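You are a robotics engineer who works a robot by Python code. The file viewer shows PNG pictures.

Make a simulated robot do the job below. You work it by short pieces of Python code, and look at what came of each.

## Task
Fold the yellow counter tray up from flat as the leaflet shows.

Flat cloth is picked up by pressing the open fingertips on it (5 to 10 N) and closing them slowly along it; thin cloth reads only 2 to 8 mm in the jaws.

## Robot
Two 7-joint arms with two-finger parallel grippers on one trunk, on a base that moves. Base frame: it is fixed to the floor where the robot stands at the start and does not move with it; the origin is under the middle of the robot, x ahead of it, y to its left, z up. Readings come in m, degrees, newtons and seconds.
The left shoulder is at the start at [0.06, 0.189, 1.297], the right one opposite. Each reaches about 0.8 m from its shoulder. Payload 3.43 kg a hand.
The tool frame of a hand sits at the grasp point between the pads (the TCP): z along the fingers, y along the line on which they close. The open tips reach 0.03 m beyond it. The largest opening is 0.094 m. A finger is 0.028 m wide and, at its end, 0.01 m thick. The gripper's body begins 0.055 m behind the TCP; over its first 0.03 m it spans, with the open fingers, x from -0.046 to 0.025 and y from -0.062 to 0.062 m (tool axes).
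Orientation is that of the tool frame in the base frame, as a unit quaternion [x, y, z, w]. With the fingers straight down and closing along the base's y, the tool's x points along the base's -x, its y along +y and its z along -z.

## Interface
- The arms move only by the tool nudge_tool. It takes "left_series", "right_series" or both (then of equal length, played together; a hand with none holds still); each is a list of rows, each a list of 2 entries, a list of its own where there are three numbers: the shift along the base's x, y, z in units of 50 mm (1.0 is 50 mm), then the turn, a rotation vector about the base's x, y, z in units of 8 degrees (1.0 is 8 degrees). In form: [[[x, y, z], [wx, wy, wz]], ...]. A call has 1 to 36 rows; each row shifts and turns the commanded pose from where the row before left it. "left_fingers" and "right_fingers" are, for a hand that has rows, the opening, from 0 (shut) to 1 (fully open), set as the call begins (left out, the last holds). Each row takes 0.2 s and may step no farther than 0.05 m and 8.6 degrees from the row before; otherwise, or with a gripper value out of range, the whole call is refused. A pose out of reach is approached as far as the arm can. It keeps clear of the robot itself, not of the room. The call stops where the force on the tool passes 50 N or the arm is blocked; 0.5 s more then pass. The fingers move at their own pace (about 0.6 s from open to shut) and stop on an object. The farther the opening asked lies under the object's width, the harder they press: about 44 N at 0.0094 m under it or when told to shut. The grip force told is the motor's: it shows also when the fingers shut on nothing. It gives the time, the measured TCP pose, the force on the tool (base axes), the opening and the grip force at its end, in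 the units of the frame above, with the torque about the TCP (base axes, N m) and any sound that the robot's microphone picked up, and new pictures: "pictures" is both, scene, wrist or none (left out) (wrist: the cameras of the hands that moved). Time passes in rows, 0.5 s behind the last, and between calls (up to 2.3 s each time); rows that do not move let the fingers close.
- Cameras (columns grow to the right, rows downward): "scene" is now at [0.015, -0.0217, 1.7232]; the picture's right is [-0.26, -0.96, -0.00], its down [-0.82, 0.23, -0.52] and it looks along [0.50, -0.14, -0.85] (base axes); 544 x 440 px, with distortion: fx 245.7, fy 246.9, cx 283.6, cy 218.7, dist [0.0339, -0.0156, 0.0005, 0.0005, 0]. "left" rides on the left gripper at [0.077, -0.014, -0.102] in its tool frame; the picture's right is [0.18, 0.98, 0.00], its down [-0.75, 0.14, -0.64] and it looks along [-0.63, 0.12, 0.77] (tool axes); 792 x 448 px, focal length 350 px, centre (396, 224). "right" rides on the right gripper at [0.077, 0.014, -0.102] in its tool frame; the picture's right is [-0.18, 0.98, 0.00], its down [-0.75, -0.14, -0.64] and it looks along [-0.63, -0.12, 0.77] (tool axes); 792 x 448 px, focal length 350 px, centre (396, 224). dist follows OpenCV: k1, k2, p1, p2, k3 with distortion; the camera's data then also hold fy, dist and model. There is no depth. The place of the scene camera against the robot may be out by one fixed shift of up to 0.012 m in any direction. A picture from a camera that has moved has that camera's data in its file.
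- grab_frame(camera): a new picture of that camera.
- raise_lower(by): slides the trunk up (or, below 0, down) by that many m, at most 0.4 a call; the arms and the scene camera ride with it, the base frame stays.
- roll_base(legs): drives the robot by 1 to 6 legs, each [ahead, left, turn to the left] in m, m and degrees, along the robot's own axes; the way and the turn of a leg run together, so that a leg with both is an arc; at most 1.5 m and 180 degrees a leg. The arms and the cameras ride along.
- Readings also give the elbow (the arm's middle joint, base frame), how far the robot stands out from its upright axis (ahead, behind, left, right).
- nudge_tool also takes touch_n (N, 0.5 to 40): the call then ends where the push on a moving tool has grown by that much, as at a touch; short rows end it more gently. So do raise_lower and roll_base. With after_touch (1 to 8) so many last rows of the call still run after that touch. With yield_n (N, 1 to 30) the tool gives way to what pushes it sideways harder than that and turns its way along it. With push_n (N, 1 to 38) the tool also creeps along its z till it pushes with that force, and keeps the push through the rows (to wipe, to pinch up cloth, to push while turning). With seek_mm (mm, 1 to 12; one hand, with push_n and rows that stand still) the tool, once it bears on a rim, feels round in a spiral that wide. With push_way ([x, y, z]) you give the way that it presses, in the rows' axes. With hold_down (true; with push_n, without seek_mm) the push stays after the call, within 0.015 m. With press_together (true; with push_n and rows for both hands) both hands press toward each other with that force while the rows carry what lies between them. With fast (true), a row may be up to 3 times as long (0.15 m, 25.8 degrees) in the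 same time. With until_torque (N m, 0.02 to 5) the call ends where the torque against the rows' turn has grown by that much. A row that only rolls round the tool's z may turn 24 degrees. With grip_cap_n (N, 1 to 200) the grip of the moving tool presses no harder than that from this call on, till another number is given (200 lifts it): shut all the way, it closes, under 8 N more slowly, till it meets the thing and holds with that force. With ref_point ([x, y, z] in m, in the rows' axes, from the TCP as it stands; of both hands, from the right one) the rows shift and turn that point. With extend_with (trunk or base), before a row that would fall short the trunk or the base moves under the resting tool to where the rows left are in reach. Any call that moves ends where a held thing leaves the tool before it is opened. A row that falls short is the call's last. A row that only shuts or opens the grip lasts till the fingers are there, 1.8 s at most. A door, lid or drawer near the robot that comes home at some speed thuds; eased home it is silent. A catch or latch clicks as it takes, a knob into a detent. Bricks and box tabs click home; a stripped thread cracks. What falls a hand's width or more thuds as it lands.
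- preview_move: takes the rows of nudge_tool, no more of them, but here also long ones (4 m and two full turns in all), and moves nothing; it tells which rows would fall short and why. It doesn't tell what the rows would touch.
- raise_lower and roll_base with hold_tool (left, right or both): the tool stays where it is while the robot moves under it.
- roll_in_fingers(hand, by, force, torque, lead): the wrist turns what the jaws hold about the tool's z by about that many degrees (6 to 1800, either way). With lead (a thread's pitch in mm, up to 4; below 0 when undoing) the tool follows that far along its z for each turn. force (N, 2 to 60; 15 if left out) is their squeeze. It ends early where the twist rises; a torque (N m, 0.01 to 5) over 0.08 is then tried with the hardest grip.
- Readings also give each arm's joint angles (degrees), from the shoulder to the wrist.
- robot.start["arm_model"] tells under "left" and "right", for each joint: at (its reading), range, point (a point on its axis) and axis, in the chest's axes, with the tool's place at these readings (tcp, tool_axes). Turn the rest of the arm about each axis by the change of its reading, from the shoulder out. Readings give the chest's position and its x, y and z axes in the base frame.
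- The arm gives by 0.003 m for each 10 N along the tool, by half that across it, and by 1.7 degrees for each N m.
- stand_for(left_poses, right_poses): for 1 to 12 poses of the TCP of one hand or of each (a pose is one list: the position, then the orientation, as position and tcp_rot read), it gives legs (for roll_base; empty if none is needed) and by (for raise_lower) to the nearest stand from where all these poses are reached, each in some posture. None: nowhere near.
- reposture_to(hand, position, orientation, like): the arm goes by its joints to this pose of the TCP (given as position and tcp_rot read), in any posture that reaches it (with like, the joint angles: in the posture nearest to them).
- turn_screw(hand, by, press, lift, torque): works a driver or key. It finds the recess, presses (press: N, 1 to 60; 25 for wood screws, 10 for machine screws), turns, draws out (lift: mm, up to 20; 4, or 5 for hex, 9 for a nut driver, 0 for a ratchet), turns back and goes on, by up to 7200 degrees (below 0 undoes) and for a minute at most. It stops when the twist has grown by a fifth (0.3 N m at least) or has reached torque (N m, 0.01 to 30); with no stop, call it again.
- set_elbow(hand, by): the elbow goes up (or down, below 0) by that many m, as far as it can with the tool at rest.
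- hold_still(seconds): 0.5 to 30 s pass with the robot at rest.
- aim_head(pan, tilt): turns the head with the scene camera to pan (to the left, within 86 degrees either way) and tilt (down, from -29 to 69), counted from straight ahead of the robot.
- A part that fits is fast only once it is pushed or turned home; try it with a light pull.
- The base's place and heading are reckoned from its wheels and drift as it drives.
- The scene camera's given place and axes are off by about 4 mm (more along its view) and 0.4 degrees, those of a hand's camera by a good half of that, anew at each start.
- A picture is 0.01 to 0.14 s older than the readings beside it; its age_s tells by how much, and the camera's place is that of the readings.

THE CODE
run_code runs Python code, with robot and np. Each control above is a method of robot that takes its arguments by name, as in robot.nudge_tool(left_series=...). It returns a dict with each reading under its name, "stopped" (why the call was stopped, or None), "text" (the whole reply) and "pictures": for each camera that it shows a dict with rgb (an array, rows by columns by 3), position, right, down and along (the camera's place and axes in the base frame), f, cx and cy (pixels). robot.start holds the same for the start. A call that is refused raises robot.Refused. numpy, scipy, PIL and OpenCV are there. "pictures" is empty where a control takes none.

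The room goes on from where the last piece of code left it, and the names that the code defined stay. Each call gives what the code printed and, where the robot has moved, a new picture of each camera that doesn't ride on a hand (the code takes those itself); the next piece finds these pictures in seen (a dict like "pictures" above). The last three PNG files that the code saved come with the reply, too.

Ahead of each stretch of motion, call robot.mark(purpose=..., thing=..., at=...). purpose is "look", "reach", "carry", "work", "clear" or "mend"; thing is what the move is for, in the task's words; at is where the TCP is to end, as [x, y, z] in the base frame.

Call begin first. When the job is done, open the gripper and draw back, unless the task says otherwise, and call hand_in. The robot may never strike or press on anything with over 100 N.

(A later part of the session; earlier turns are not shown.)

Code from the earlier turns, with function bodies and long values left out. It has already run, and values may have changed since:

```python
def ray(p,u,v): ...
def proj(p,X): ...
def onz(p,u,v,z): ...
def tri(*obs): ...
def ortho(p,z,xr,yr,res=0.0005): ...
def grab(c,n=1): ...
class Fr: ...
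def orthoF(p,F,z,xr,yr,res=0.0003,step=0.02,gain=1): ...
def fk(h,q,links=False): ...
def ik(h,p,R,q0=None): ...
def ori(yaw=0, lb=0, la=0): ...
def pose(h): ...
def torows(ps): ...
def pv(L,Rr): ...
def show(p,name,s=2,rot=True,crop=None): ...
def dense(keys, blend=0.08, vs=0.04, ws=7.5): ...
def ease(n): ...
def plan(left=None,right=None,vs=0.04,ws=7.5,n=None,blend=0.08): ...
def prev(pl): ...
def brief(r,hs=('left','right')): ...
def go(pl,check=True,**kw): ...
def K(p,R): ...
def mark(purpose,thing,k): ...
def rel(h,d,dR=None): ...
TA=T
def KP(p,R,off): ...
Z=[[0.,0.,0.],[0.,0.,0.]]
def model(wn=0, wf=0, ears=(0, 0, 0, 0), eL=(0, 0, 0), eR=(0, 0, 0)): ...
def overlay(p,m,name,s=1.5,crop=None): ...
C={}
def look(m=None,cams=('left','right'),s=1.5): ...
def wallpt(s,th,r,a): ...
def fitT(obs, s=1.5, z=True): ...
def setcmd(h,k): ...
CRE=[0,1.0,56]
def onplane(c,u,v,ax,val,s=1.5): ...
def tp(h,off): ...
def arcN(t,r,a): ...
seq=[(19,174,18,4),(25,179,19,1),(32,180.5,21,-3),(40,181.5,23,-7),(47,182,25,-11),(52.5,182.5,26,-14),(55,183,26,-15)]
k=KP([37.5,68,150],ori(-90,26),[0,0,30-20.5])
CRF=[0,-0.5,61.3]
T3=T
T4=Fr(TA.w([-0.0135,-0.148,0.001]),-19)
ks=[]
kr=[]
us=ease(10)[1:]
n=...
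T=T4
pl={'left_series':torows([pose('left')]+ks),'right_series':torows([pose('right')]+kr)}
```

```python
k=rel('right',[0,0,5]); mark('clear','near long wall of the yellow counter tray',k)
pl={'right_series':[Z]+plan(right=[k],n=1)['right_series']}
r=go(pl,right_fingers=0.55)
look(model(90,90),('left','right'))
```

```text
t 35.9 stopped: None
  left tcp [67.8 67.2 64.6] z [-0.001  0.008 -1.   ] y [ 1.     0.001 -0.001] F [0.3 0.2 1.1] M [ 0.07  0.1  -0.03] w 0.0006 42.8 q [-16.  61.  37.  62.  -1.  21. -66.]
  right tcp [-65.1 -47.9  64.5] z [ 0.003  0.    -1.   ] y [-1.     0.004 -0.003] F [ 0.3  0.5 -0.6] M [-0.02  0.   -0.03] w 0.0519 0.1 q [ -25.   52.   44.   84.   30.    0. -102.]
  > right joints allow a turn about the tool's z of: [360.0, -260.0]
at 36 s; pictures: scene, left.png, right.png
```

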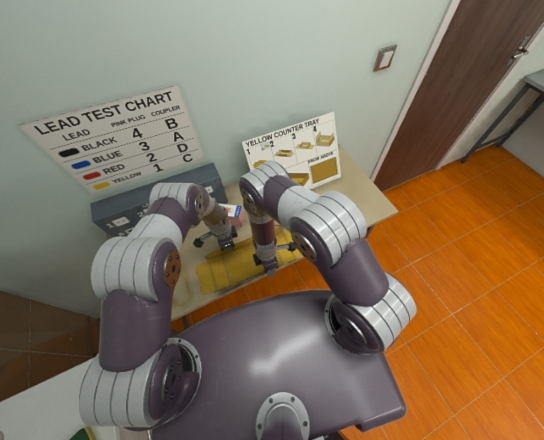

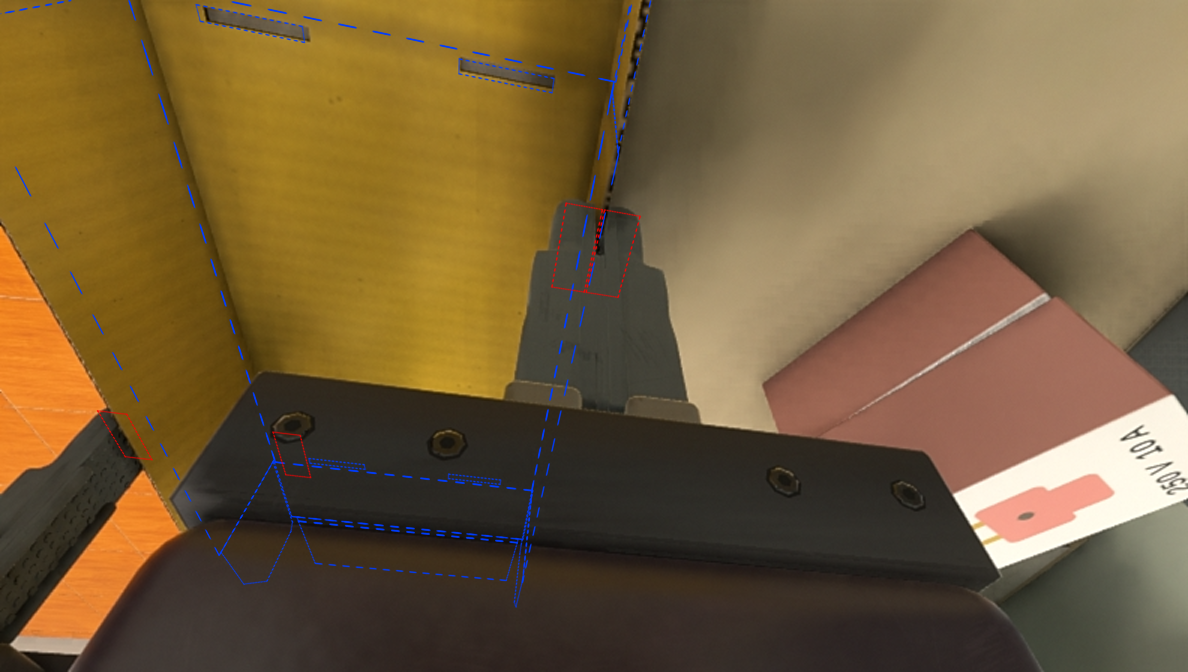

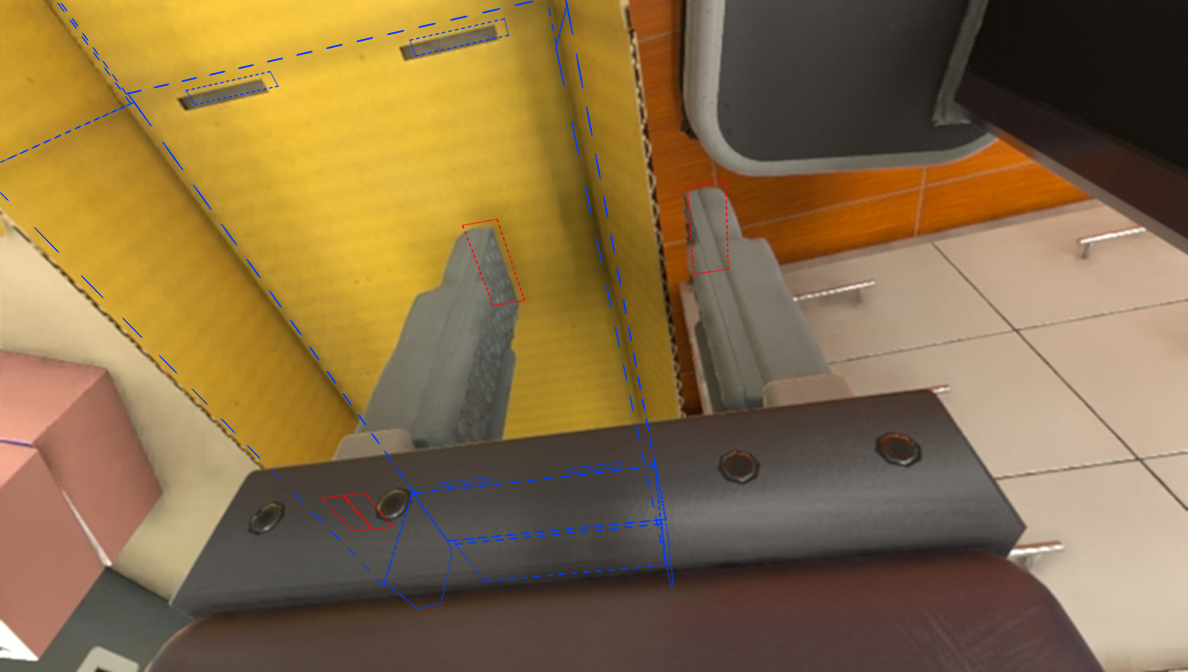

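```python
T=fitT([('left',256,23,[-35.2,101,0]),('left',507,73,[35.2,101,0]),('right',224,95,[35.2,-101,0]),('right',449,43,[-35.2,-101,0])])
def wallang(c,u,v,s,sc=1.5,H=51.5):
    o,d=ray(C[c],u/sc,v/sc); o=T.l(o)*1000; d=T.R.inv().apply(d)
    o2=np.array([s*o[0]-66.3,o[2]]); d2=np.array([s*d[0],d[2]])
    ts=np.roots([d2@d2,2*o2@d2,o2@o2-H*H]); return [round(float(np.degrees(np.arctan2(*(o2+t.real*d2)[::-1]))),1) for t in sorted(ts)]
print(wallang('right',636,70,-1),wallang('right',670,330,-1),wallang('left',45,300,-1),wallang('right',100,313,1))
```

```text
shift [2.01 0.79 0.7 ] res [-1.6  0.2  2.4 -0.7  0.9 -0.  -0.6 -1.2]
[69.4, -66.7] [70.1, -68.1] [73.0, 24.5] [87.4, 18.3]
at 36 s; pictures: none, as the robot has not moved
```

```python
def facept(s,th,r,a,t=1.2):
    q=np.radians(th); return [s*(66.3+r*np.cos(q)+t*np.sin(q)),a,r*np.sin(q)-t*np.cos(q)]
ks=[KP(facept(-1,th,rr,-48),ori(90,l),[0,27.5,30]) for th,rr,l in((66,41,-4),(84,41,-10),(104,42,-16),(124,42,-20),(140,42,-20),(151,42,-20),(157,42,-20),(159,42,-20))]
mark('work','near long wall of the yellow counter tray',ks[-1])
r=go({'right_series':torows([pose('right')]+ks)+[Z]*2})
look(model(159,90),('left','right'))
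```

```text
t 38.0 stopped: None
  left tcp [67.6 66.7 64. ] z [ 0.008  0.011 -1.   ] y [1.    0.001 0.008] F [ 4.4  1.3 -0.5] M [ 0.64 -0.2   0.33] w 0.0006 43.0 q [-16.  61.  37.  61.  -2.  20. -64.]
  right tcp [-14.8 -47.9  56.6] z [ 0.329  0.001 -0.944] y [-0.944 -0.001 -0.329] F [-7.2 -2.5 14.7] M [-0.09  0.47  0.02] w 0.0519 1.3 q [-26.  44.  67.  64.  24. -15. -96.]
  > right joints allow a turn about the tool's z of: [320.0, -80.0]
at 40 s; pictures: scene, left.png, right.png
```

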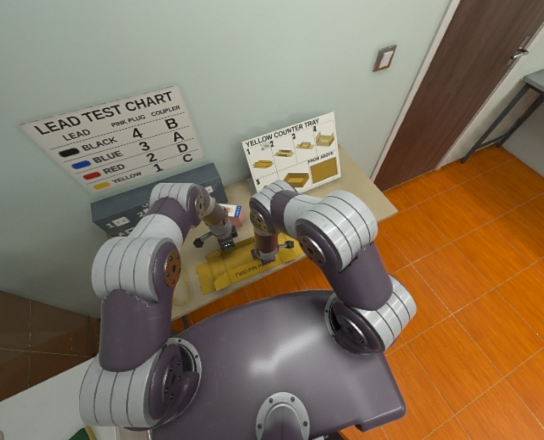

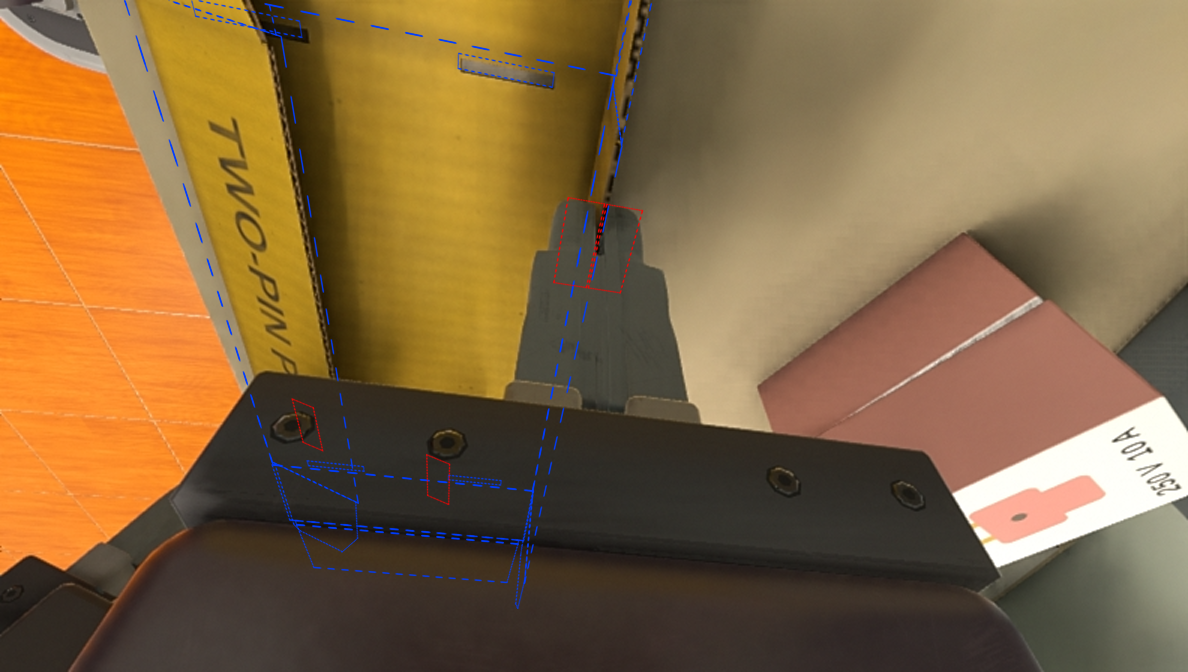

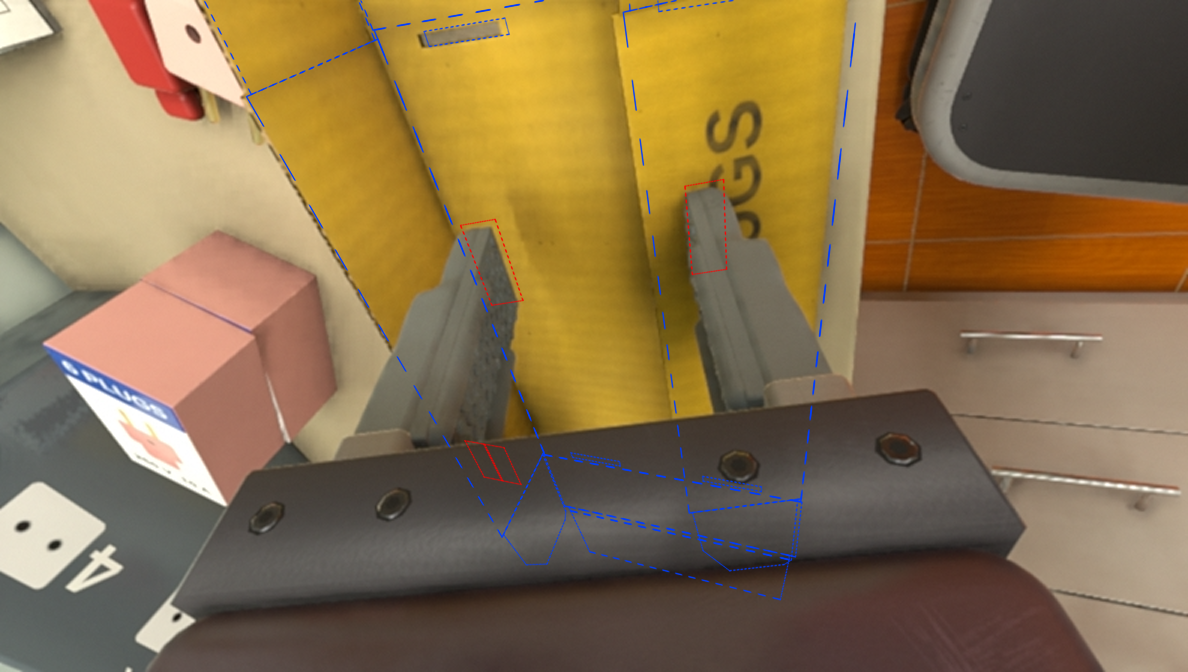

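```python
print(wallang('left',300,220,-1),wallang('right',630,150,-1),tp('right',[0,27.5,30]))
setcmd('right',ks[-1])
k=KP([-66.8,-40,33],ori(90),[0,0,30])
ks=[KP(facept(-1,th,rr,-47),ori(90,l),[0,27.5,30]) for th,rr,l in((146,42,-20),(122,42,-16),(94,42,-10),(68,43,-4))]+[k]
mark('reach','near long wall of the yellow counter tray',k)
r=go({'right_series':torows([pose('right')]+ks)})
look(model(85,90),('left','right'))
```

```text
[154.2, -101.6] [160.4, 160.4] [-30.9 -47.9  19.2]
t 41.5 stopped: None
  left tcp [66.2 65.6 64.8] z [ 0.001  0.002 -1.   ] y [ 1.    -0.006  0.001] F [0.5 0.4 0.5] M [ 0.06  0.09 -0.01] w 0.0006 42.8 q [-16.  61.  37.  62.  -1.  20. -66.]
  right tcp [-66.8 -39.   61.2] z [ 0.002  0.003 -1.   ] y [-1.     0.002 -0.002] F [-0.4 -0.3  0.4] M [-0.01 -0.   -0.01] w 0.0517 0.0 q [ -27.   53.   42.   85.   34.    0. -105.]
  > right joints allow a turn about the tool's z of: [360.0, -260.0]
at 41 s; pictures: scene, left.png, right.png
```

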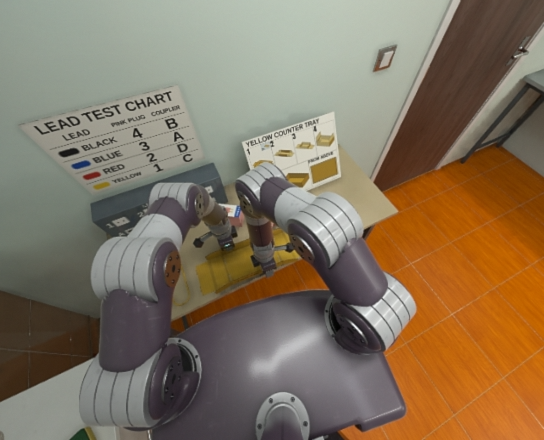

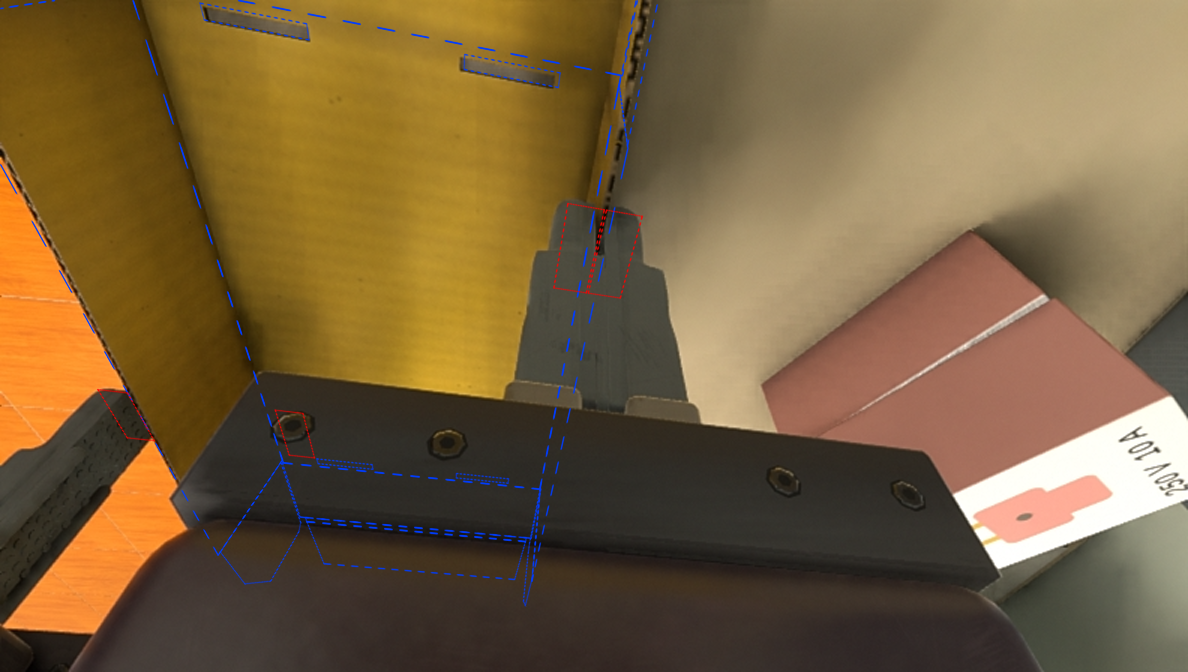

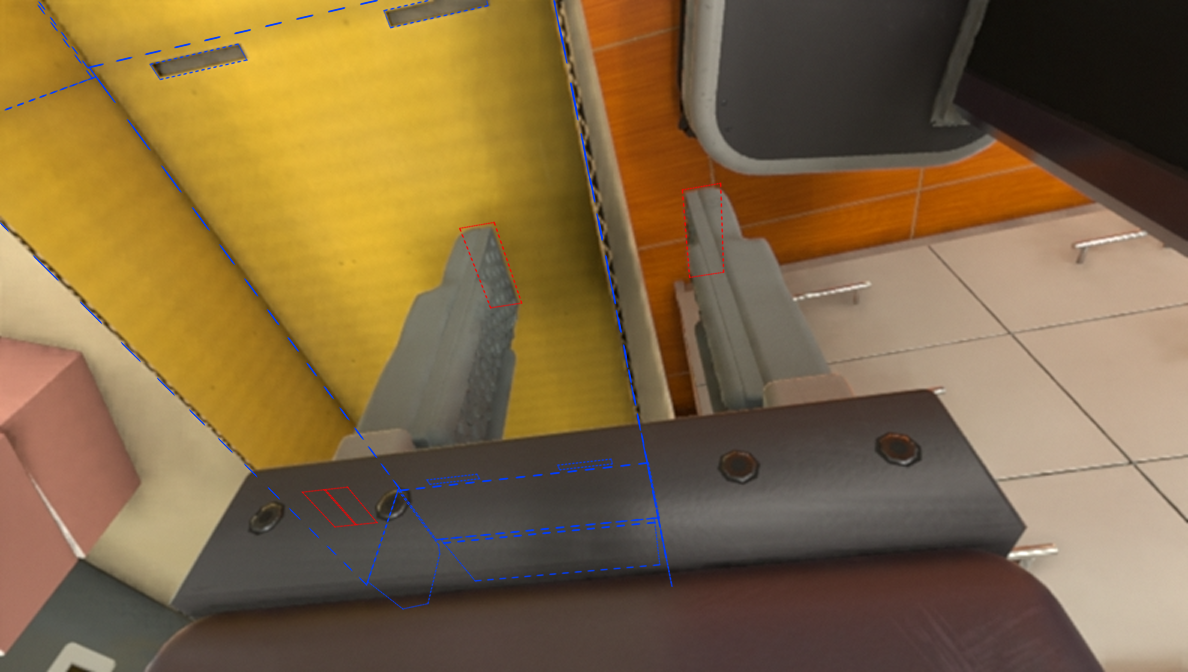

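```python
mark('reach','near long wall of the yellow counter tray',pose('right'))
r=go({'right_series':[Z]},check=False,right_fingers=0.0)
ks=[KP(facept(1,th,rr,a),ori(-90,l),[0,25,30]) for th,rr,l,a in((62,42,4,68),(84,41,10,70),(104,42,16,72),(124,42,18,72),(140,42,18,72),(149,42,18,72),(153,42,18,72))]
mark('work','far long wall of the yellow counter tray',ks[-1])
r=go({'left_series':[Z]+torows([pose('left')]+ks)+[Z]*2},left_fingers=0.5)
look(model(90,152),('left','right'))
print(tp('left',[0,25,30]))
```

```text
t 42.2 stopped: None
  left tcp [66.  65.9 64.6] z [ 0.001  0.002 -1.   ] y [ 1.    -0.006  0.001] F [0.3 0.9 0.1] M [0.02 0.07 0.01] w 0.0006 42.5 q [-16.  61.  37.  62.  -0.  20. -66.]
  right tcp [-67.1 -39.2  61. ] z [ 0.002 -0.001 -1.   ] y [-1.     0.006 -0.002] F [-0.1 -1.7 -0.4] M [ 0.01  0.03 -0.16] w 0.0006 44.1 q [ -27.   54.   41.   85.   34.    0. -105.]
  > right joints allow a turn about the tool's z of: [360.0, -260.0]
t 44.7 stopped: None
  left tcp [16.7 72.6 58.8] z [-0.302 -0.003 -0.953] y [ 0.953 -0.    -0.302] F [2.1 0.9 7.7] M [-0.06 -0.19  0.04] w 0.0466 0.1 q [-14.  66.  33.  59.  11.  38. -78.]
  right tcp [-69.  -38.4  60.9] z [-0.005  0.003 -1.   ] y [-1.    -0.01   0.005] F [-2.4  0.4 -0.2] M [0.03 0.16 0.32] w 0.0006 43.4 q [ -27.   54.   41.   85.   34.    0. -105.]
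  > left joints allow a turn about the tool's z of: [90.0, -250.0]
[31.4 72.5 22.6]
at 46 s; pictures: scene, left.png, right.png
```

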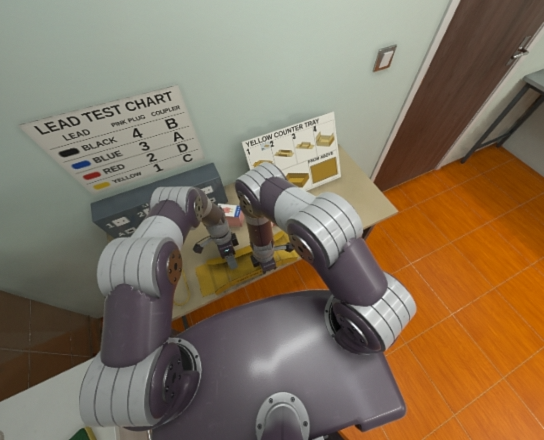

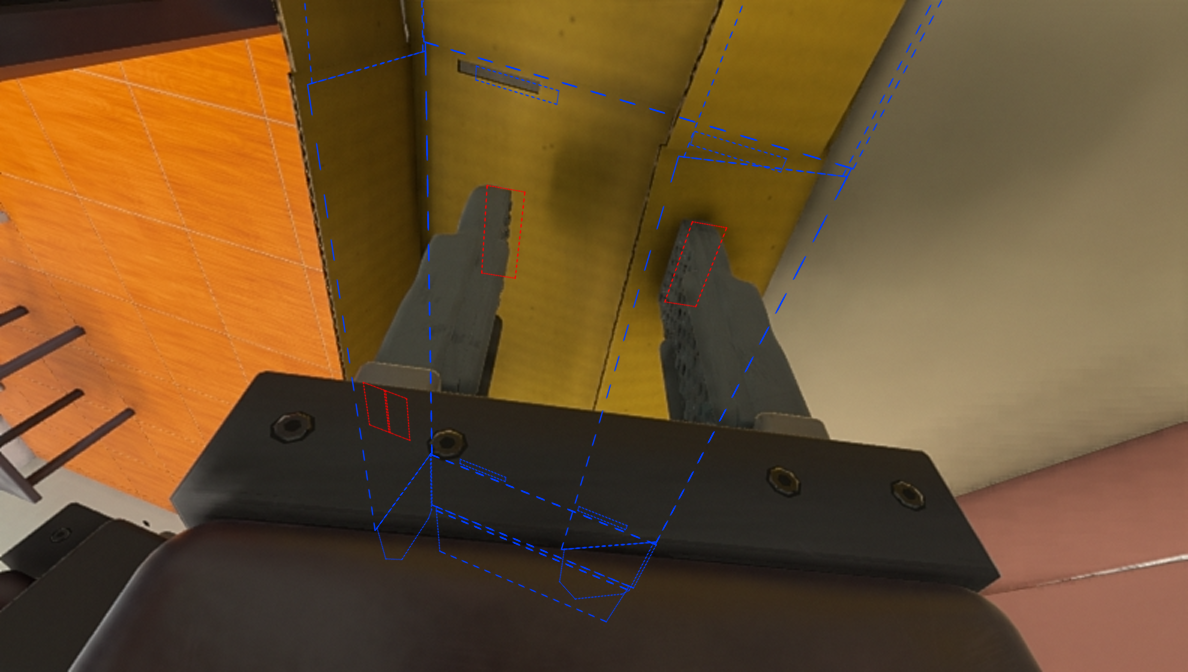

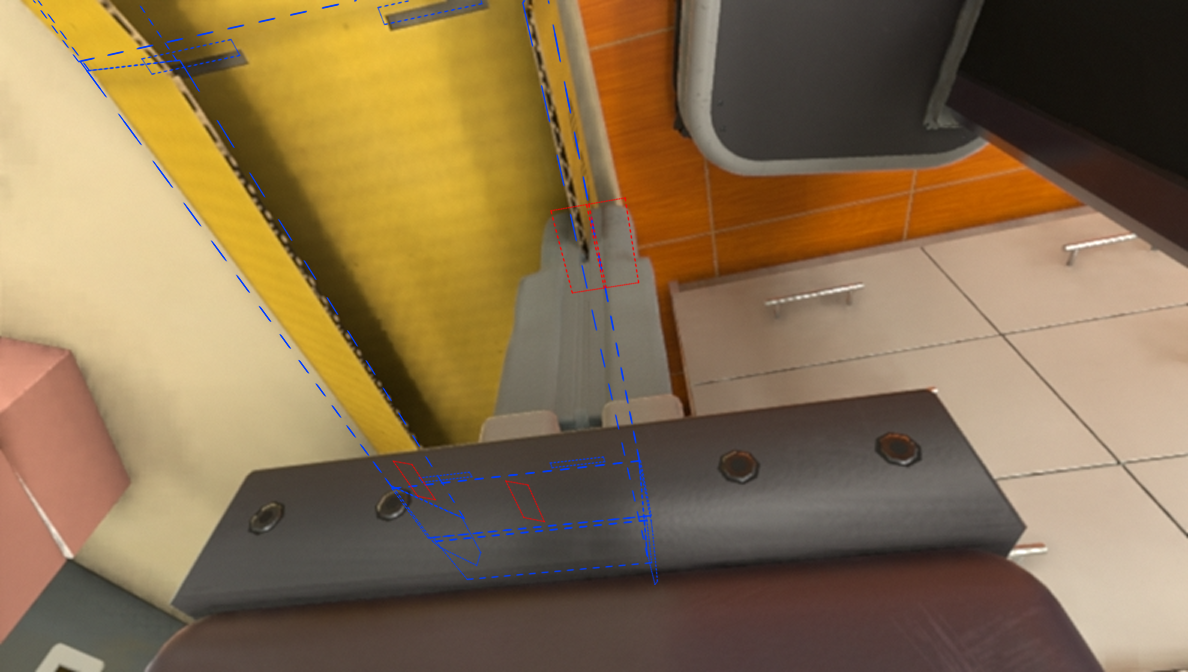

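```python
setcmd('left',ks[-1])
Re=ori(-90,0,8)
k=KP([86,142,27],Re,[0,29,30])
ks=[KP(facept(1,th,rr,a),ori(-90,l,la),[0,25,30]) for th,rr,l,a,la in((142,41,17,72,0),(118,41,13,74,1),(88,41,8,80,3),(64,41,3,98,5))]+[KP([89,128,30],ori(-90,1,7),[0,29,30]),k]
mark('reach','far left ear of the yellow counter tray',k)
r=go({'left_series':torows([pose('left')]+ks)})
look(model(90,80),('left','right'))
```

```text
t 47.8 stopped: None
  left tcp [ 57.9 147.9  56.8] z [-0.002 -0.142 -0.99 ] y [ 1.    -0.001 -0.001] F [ 0.4  0.3 -0.1] M [0.02 0.02 0.  ] w 0.0466 0.0 q [  -1.   54.   50.   61.   30.   16. -111.]
  right tcp [-65.7 -38.9  61.9] z [ 0.001  0.004 -1.   ] y [-1.    -0.001 -0.001] F [-0.2  0.   0. ] M [0.04 0.01 0.  ] w 0.0006 44.5 q [ -26.   53.   42.   85.   34.    0. -105.]
  > left joints allow a turn about the tool's z of: [70.0, -310.0]
at 48 s; pictures: scene, left.png, right.png
```

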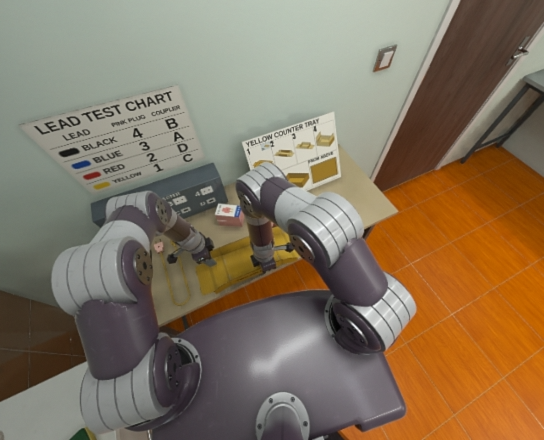

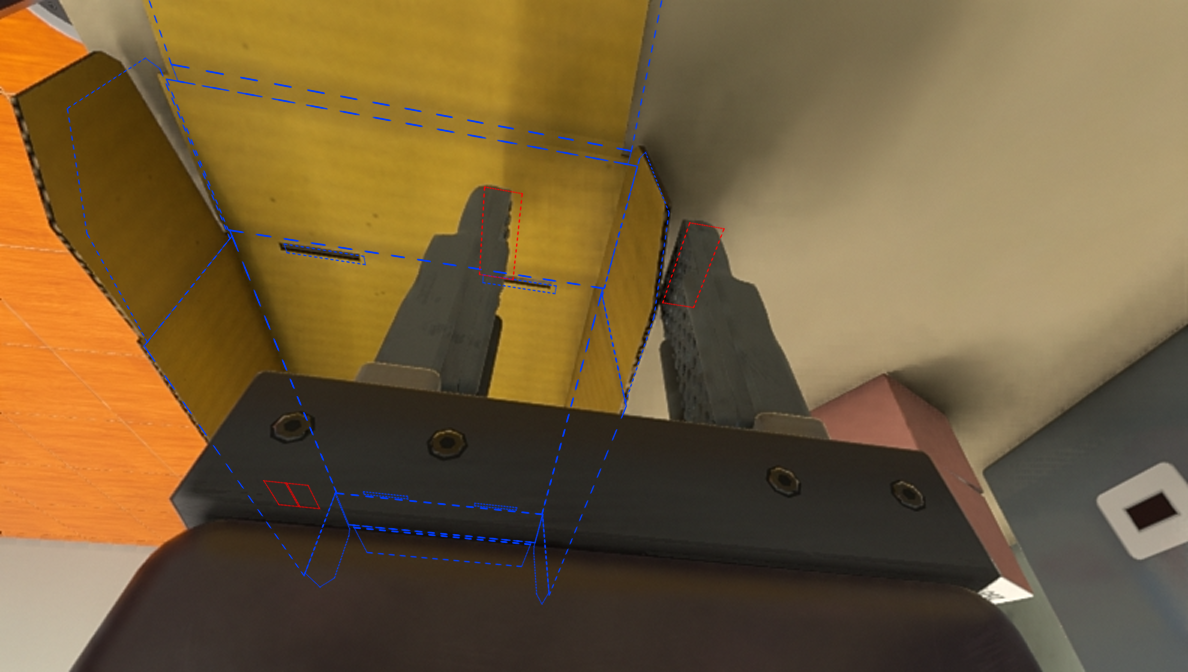

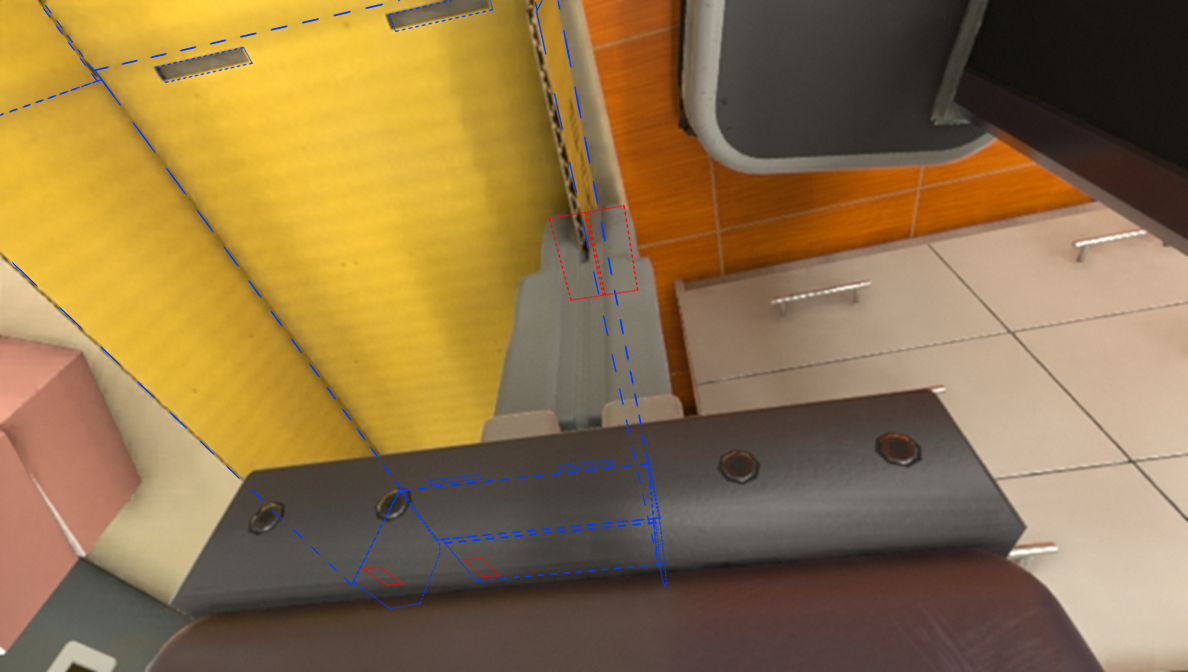

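```python
def earpt(s,t,e,rho,z=26,hb=67.5):
    q=np.radians(e); d=np.array([-s*np.sin(q),t*np.cos(q)]); n=np.array([-s*np.cos(q),-t*np.sin(q)])
    h=14*abs(np.sin(q))+4.5*abs(np.cos(q))+1.2
    return [*(np.array([s*hb,t*103.])+rho*d-h*n),z]
ks=[KP(earpt(1,1,e,rho,24),Re,[0,29,30]) for e,rho in((5,42),(30,43),(55,43),(80,42),(105,41),(127,39),(140,38))]
mark('work','far left ear of the yellow counter tray',ks[-1])
r=go({'left_series':torows([pose('left')]+ks)})
look(model(90,82,(-13,0,140,0)),('left','right'))
```

```text
t 49.5 stopped: None
  left tcp [ 3.2 85.5 53.4] z [-0.001 -0.137 -0.991] y [ 1.    -0.001 -0.001] F [-0.9  0.7  0.5] M [-0.03 -0.02  0.03] w 0.0466 0.0 q [ -12.   47.   61.   61.   44.   11. -113.]
  right tcp [-65.9 -39.1  61.8] z [ 0.001  0.002 -1.   ] y [-1.     0.004 -0.001] F [ 0.5 -0.9  0.1] M [-0.01 -0.04 -0.07] w 0.0006 44.1 q [ -27.   54.   41.   85.   34.    0. -105.]
  > left joints allow a turn about the tool's z of: [80.0, -360.0]
at 50 s; pictures: scene, left.png, right.png
```

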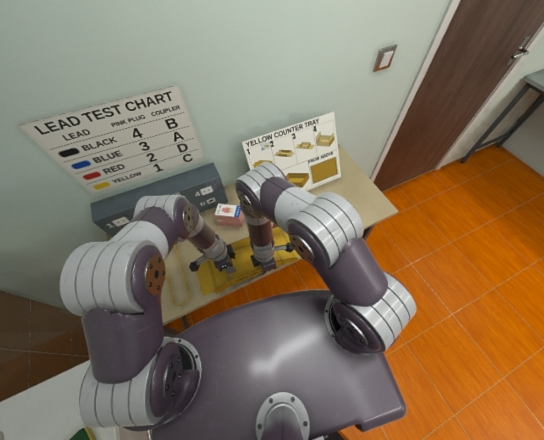

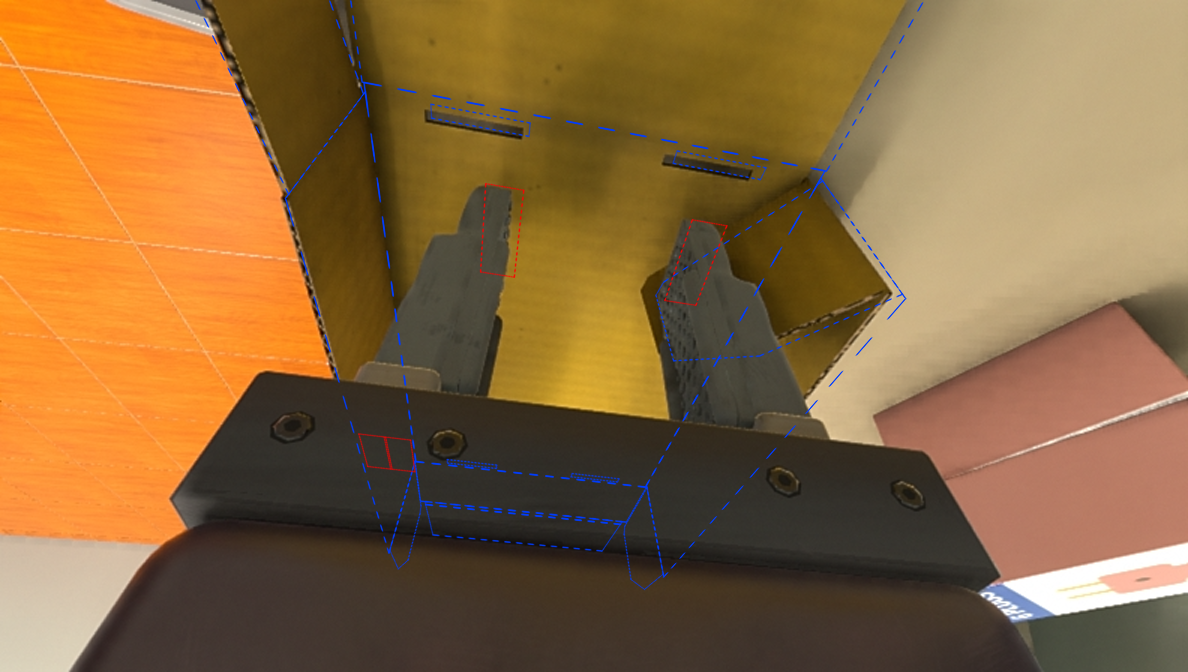

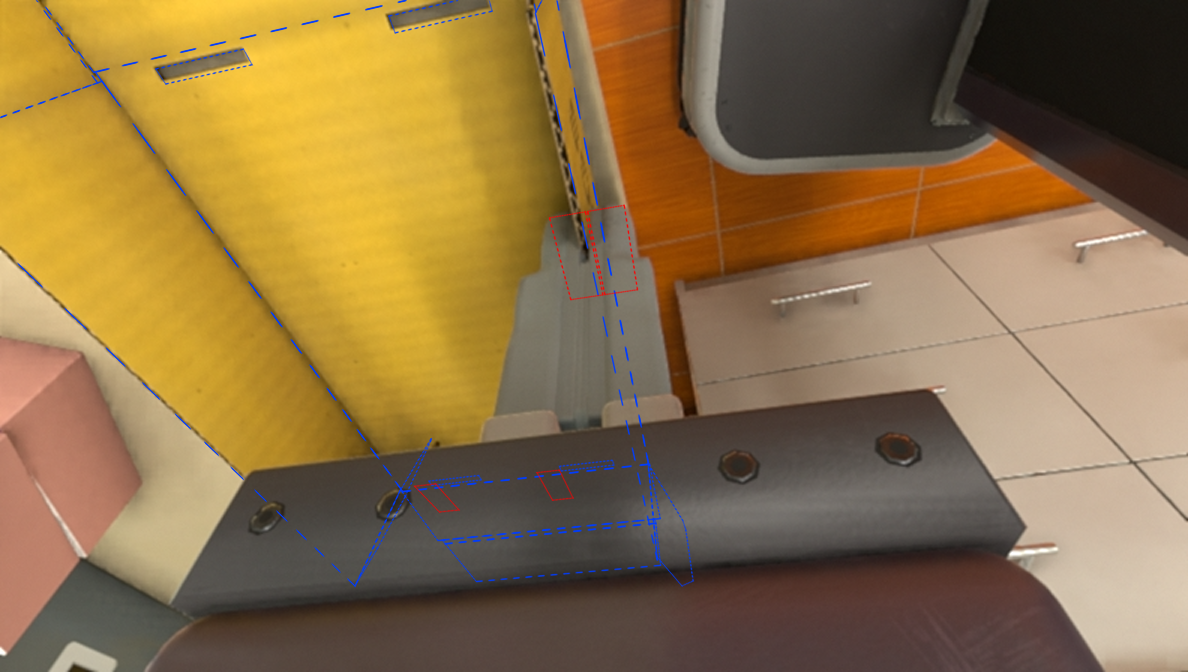

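```python
ks=[KP(earpt(1,1,e,rho,24),Re,[0,29,30]) for e,rho in((152,37),(160,36))]
mark('work','far left ear of the yellow counter tray',ks[-1])
r=go({'left_series':torows([pose('left')]+ks)},touch_n=5)
look(model(90,80,(-13,0,158,0)),('left',))
```

```text
t 50.5 stopped: None
  left tcp [17.  78.2 52.9] z [-0.001 -0.14  -0.99 ] y [ 1.    -0.004 -0.   ] F [ 0.  -0.4  0.4] M [ 0.02 -0.    0.02] w 0.0466 0.1 q [ -13.   51.   54.   63.   40.   12. -108.]
  right tcp [-65.9 -39.   61.9] z [ 0.001  0.002 -1.   ] y [-1.     0.004 -0.001] F [ 0.1 -0.6 -0.1] M [ 0.07  0.02 -0.06] w 0.0006 43.4 q [ -27.   53.   42.   85.   34.    0. -105.]
  > left joints allow a turn about the tool's z of: [80.0, -350.0]
at 50 s; pictures: scene, left.png
```

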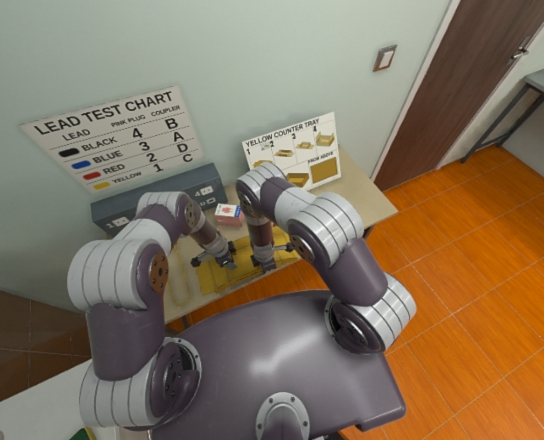

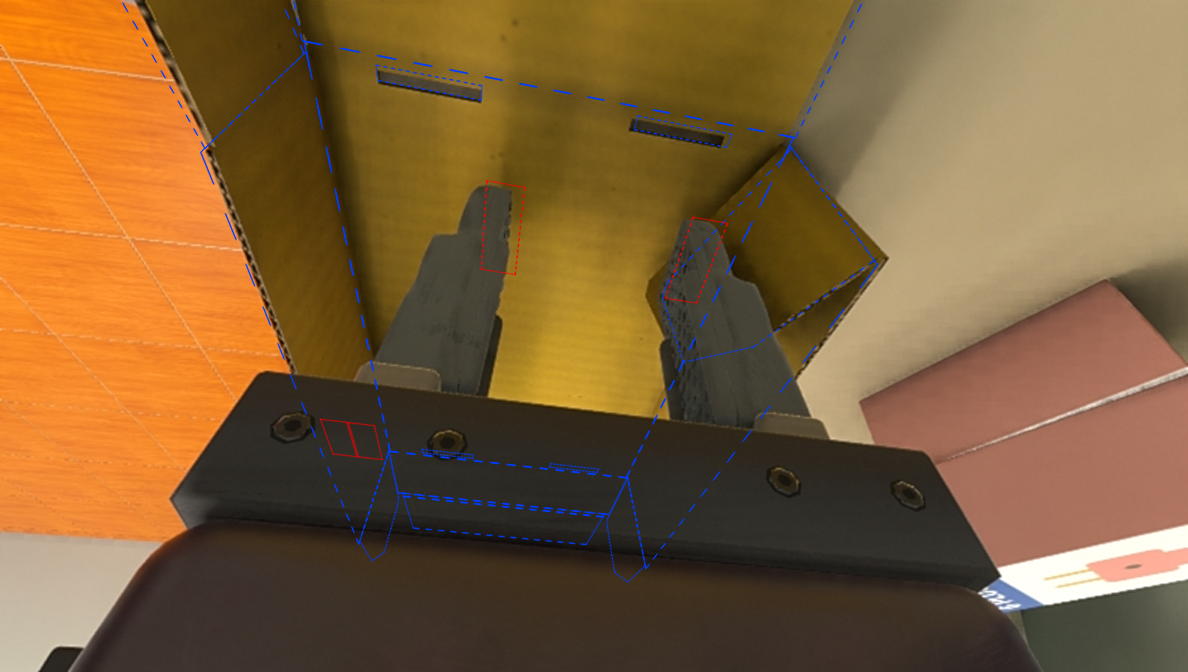

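```python
k0=rel('left',[6,-3,0])
k=KP([-88,144,25],Re,[0,-29,30])
ks=[k0,KP([34,80,29],Re,[0,29,30]),KP([22,104,44],Re,[0,29,30]),KP([-46,128,60],Re,[0,-29,30]),KP([-70,139,63],Re,[0,-29,30]),KP([-88,143,58],Re,[0,-29,30]),KP([-91,144,40],Re,[0,-29,30]),k]
mark('reach','near left ear of the yellow counter tray',k)
r=go({'left_series':torows([pose('left')]+ks[:1]+ks)})
look(model(90,80,(-10,0,88,0)),('left','scene'))
```

```text
t 52.7 stopped: None
  left tcp [-59.4 146.5  55.4] z [ 0.001 -0.139 -0.99 ] y [1.    0.    0.001] F [-0.9  0.  -0.5] M [-0.04  0.02 -0.01] w 0.0466 0.0 q [  -5.   28.   89.   56.   61.    9. -138.]
  right tcp [-65.9 -38.8  62.1] z [ 0.001  0.002 -1.   ] y [-1.     0.002 -0.001] F [-0.4 -0.6 -0.6] M [ 0.02 -0.03  0.  ] w 0.0006 44.1 q [ -26.   53.   41.   85.   34.    0. -105.]
  > left joints allow a turn about the tool's z of: [50.0, -360.0]
at 53 s; pictures: scene, left.png, scene.png
```

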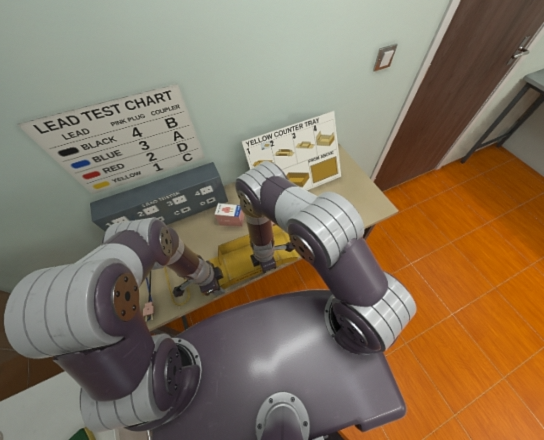

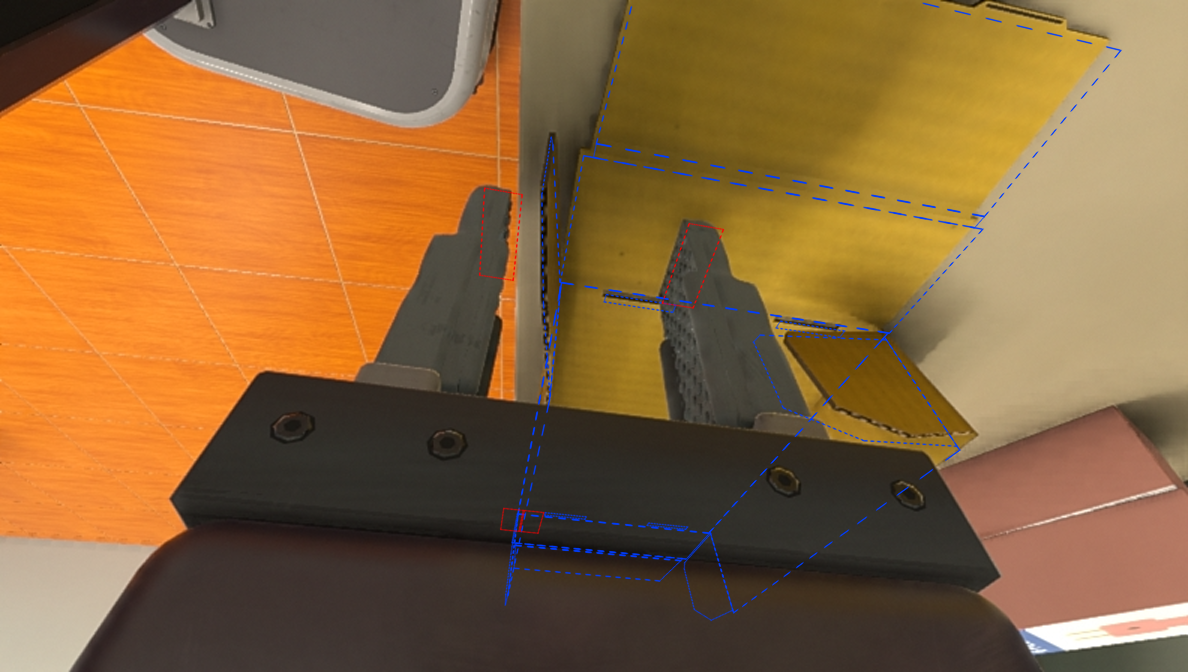

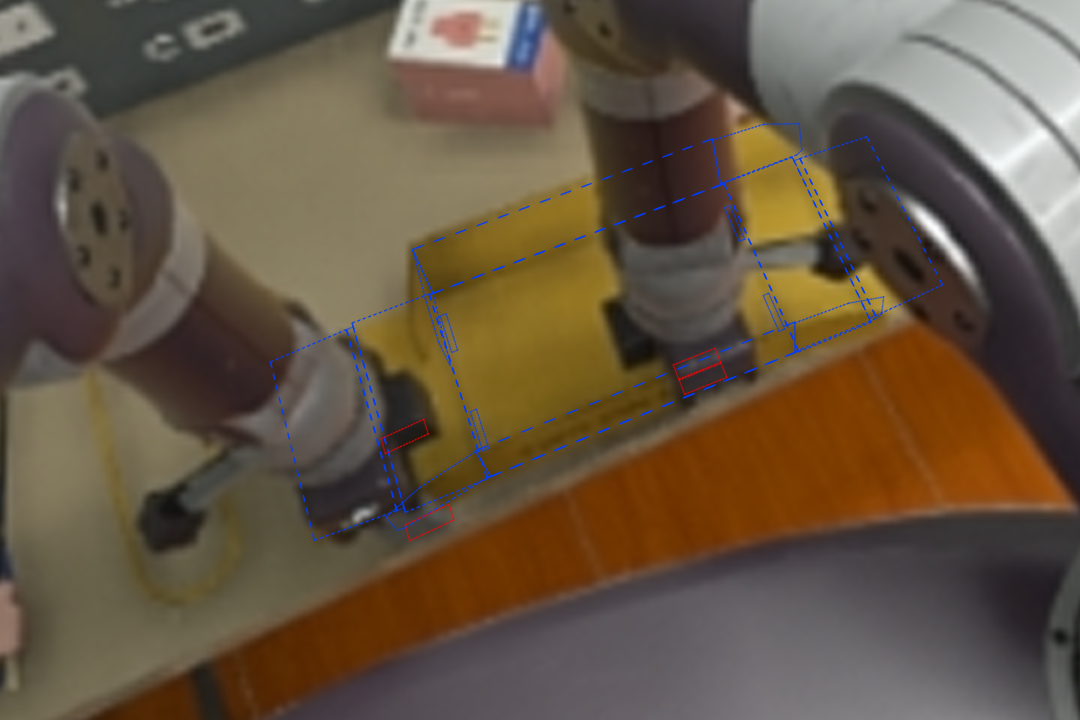

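```python
ks=[KP(earpt(-1,1,e,rho,24,66.8),Re,[0,-29,30]) for e,rho in((0,43),(27,44),(54,44),(80,42),(105,41),(128,39),(146,37),(157,36),(162,36))]
mark('work','near left ear of the yellow counter tray',ks[-1])
r=go({'left_series':torows([pose('left')]+ks)})
look(model(90,78,(160,0,125,0)),('left',))
```

```text
t 54.7 stopped: None
  left tcp [-17.9  76.5  54.8] z [ 0.003 -0.14  -0.99 ] y [1.    0.002 0.002] F [-0.3 -0.2  0.3] M [ 0.03 -0.03 -0.01] w 0.0465 0.0 q [ -15.   44.   64.   63.   54.    9. -120.]
  right tcp [-66.3 -39.6  60.1] z [ 0.001  0.002 -1.   ] y [-1.     0.002 -0.001] F [0.7 0.2 0.1] M [0.04 0.   0.03] w 0.0006 44.0 q [ -27.   53.   41.   86.   34.    0. -105.]
  > left joints allow a turn about the tool's z of: [80.0, -360.0]
at 55 s; pictures: scene, left.png
```

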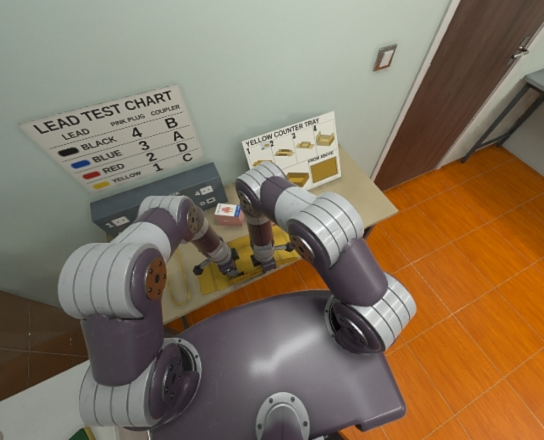

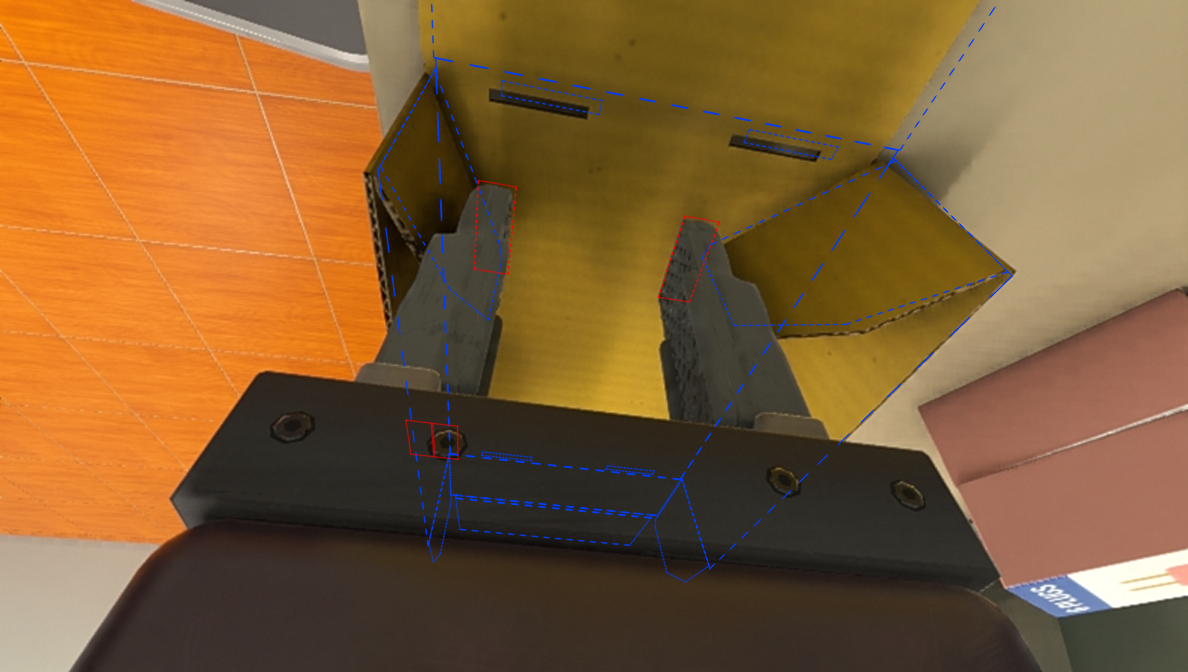

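```python
k0=rel('left',[-3,-1,0])
k=KP([66.3,64,33],ori(-90),[0,0,30])
ks=[k0,k0,KP([-17,82,29],Re,[0,0,30]),KP([-13,106,44],Re,[0,0,30]),KP([0,114,62],ori(-90,0,6),[0,0,30]),KP([30,96,68],ori(-90,0,3),[0,0,30]),KP([60,70,66],ori(-90,0,1),[0,0,30]),KP([68,64,56],ori(-90),[0,0,30]),k]
mark('reach','far long wall of the yellow counter tray',k)
r=go({'left_series':torows([pose('left')]+ks)})
look(model(90,76,(88,0,86,0)),('left','right','scene'))
```

```text
t 57.7 stopped: None
  left tcp [64.4 64.3 64.7] z [-0.001 -0.004 -1.   ] y [ 1.     0.003 -0.001] F [ 0.3 -0.6 -0.1] M [-0.02  0.   -0.03] w 0.0464 0.0 q [-16.  70.  17.  78.   0.  16. -66.]
  right tcp [-66.4 -39.4  61.8] z [-0.    0.01 -1.  ] y [-1.    -0.001  0.   ] F [-0.2  1.2  0.5] M [0.26 0.04 0.03] w 0.0006 44.2 q [ -26.   52.   43.   84.   34.    1. -105.]
  > left joints allow a turn about the tool's z of: [100.0, -230.0]
at 58 s; pictures: scene, left.png, right.png, scene.png
```

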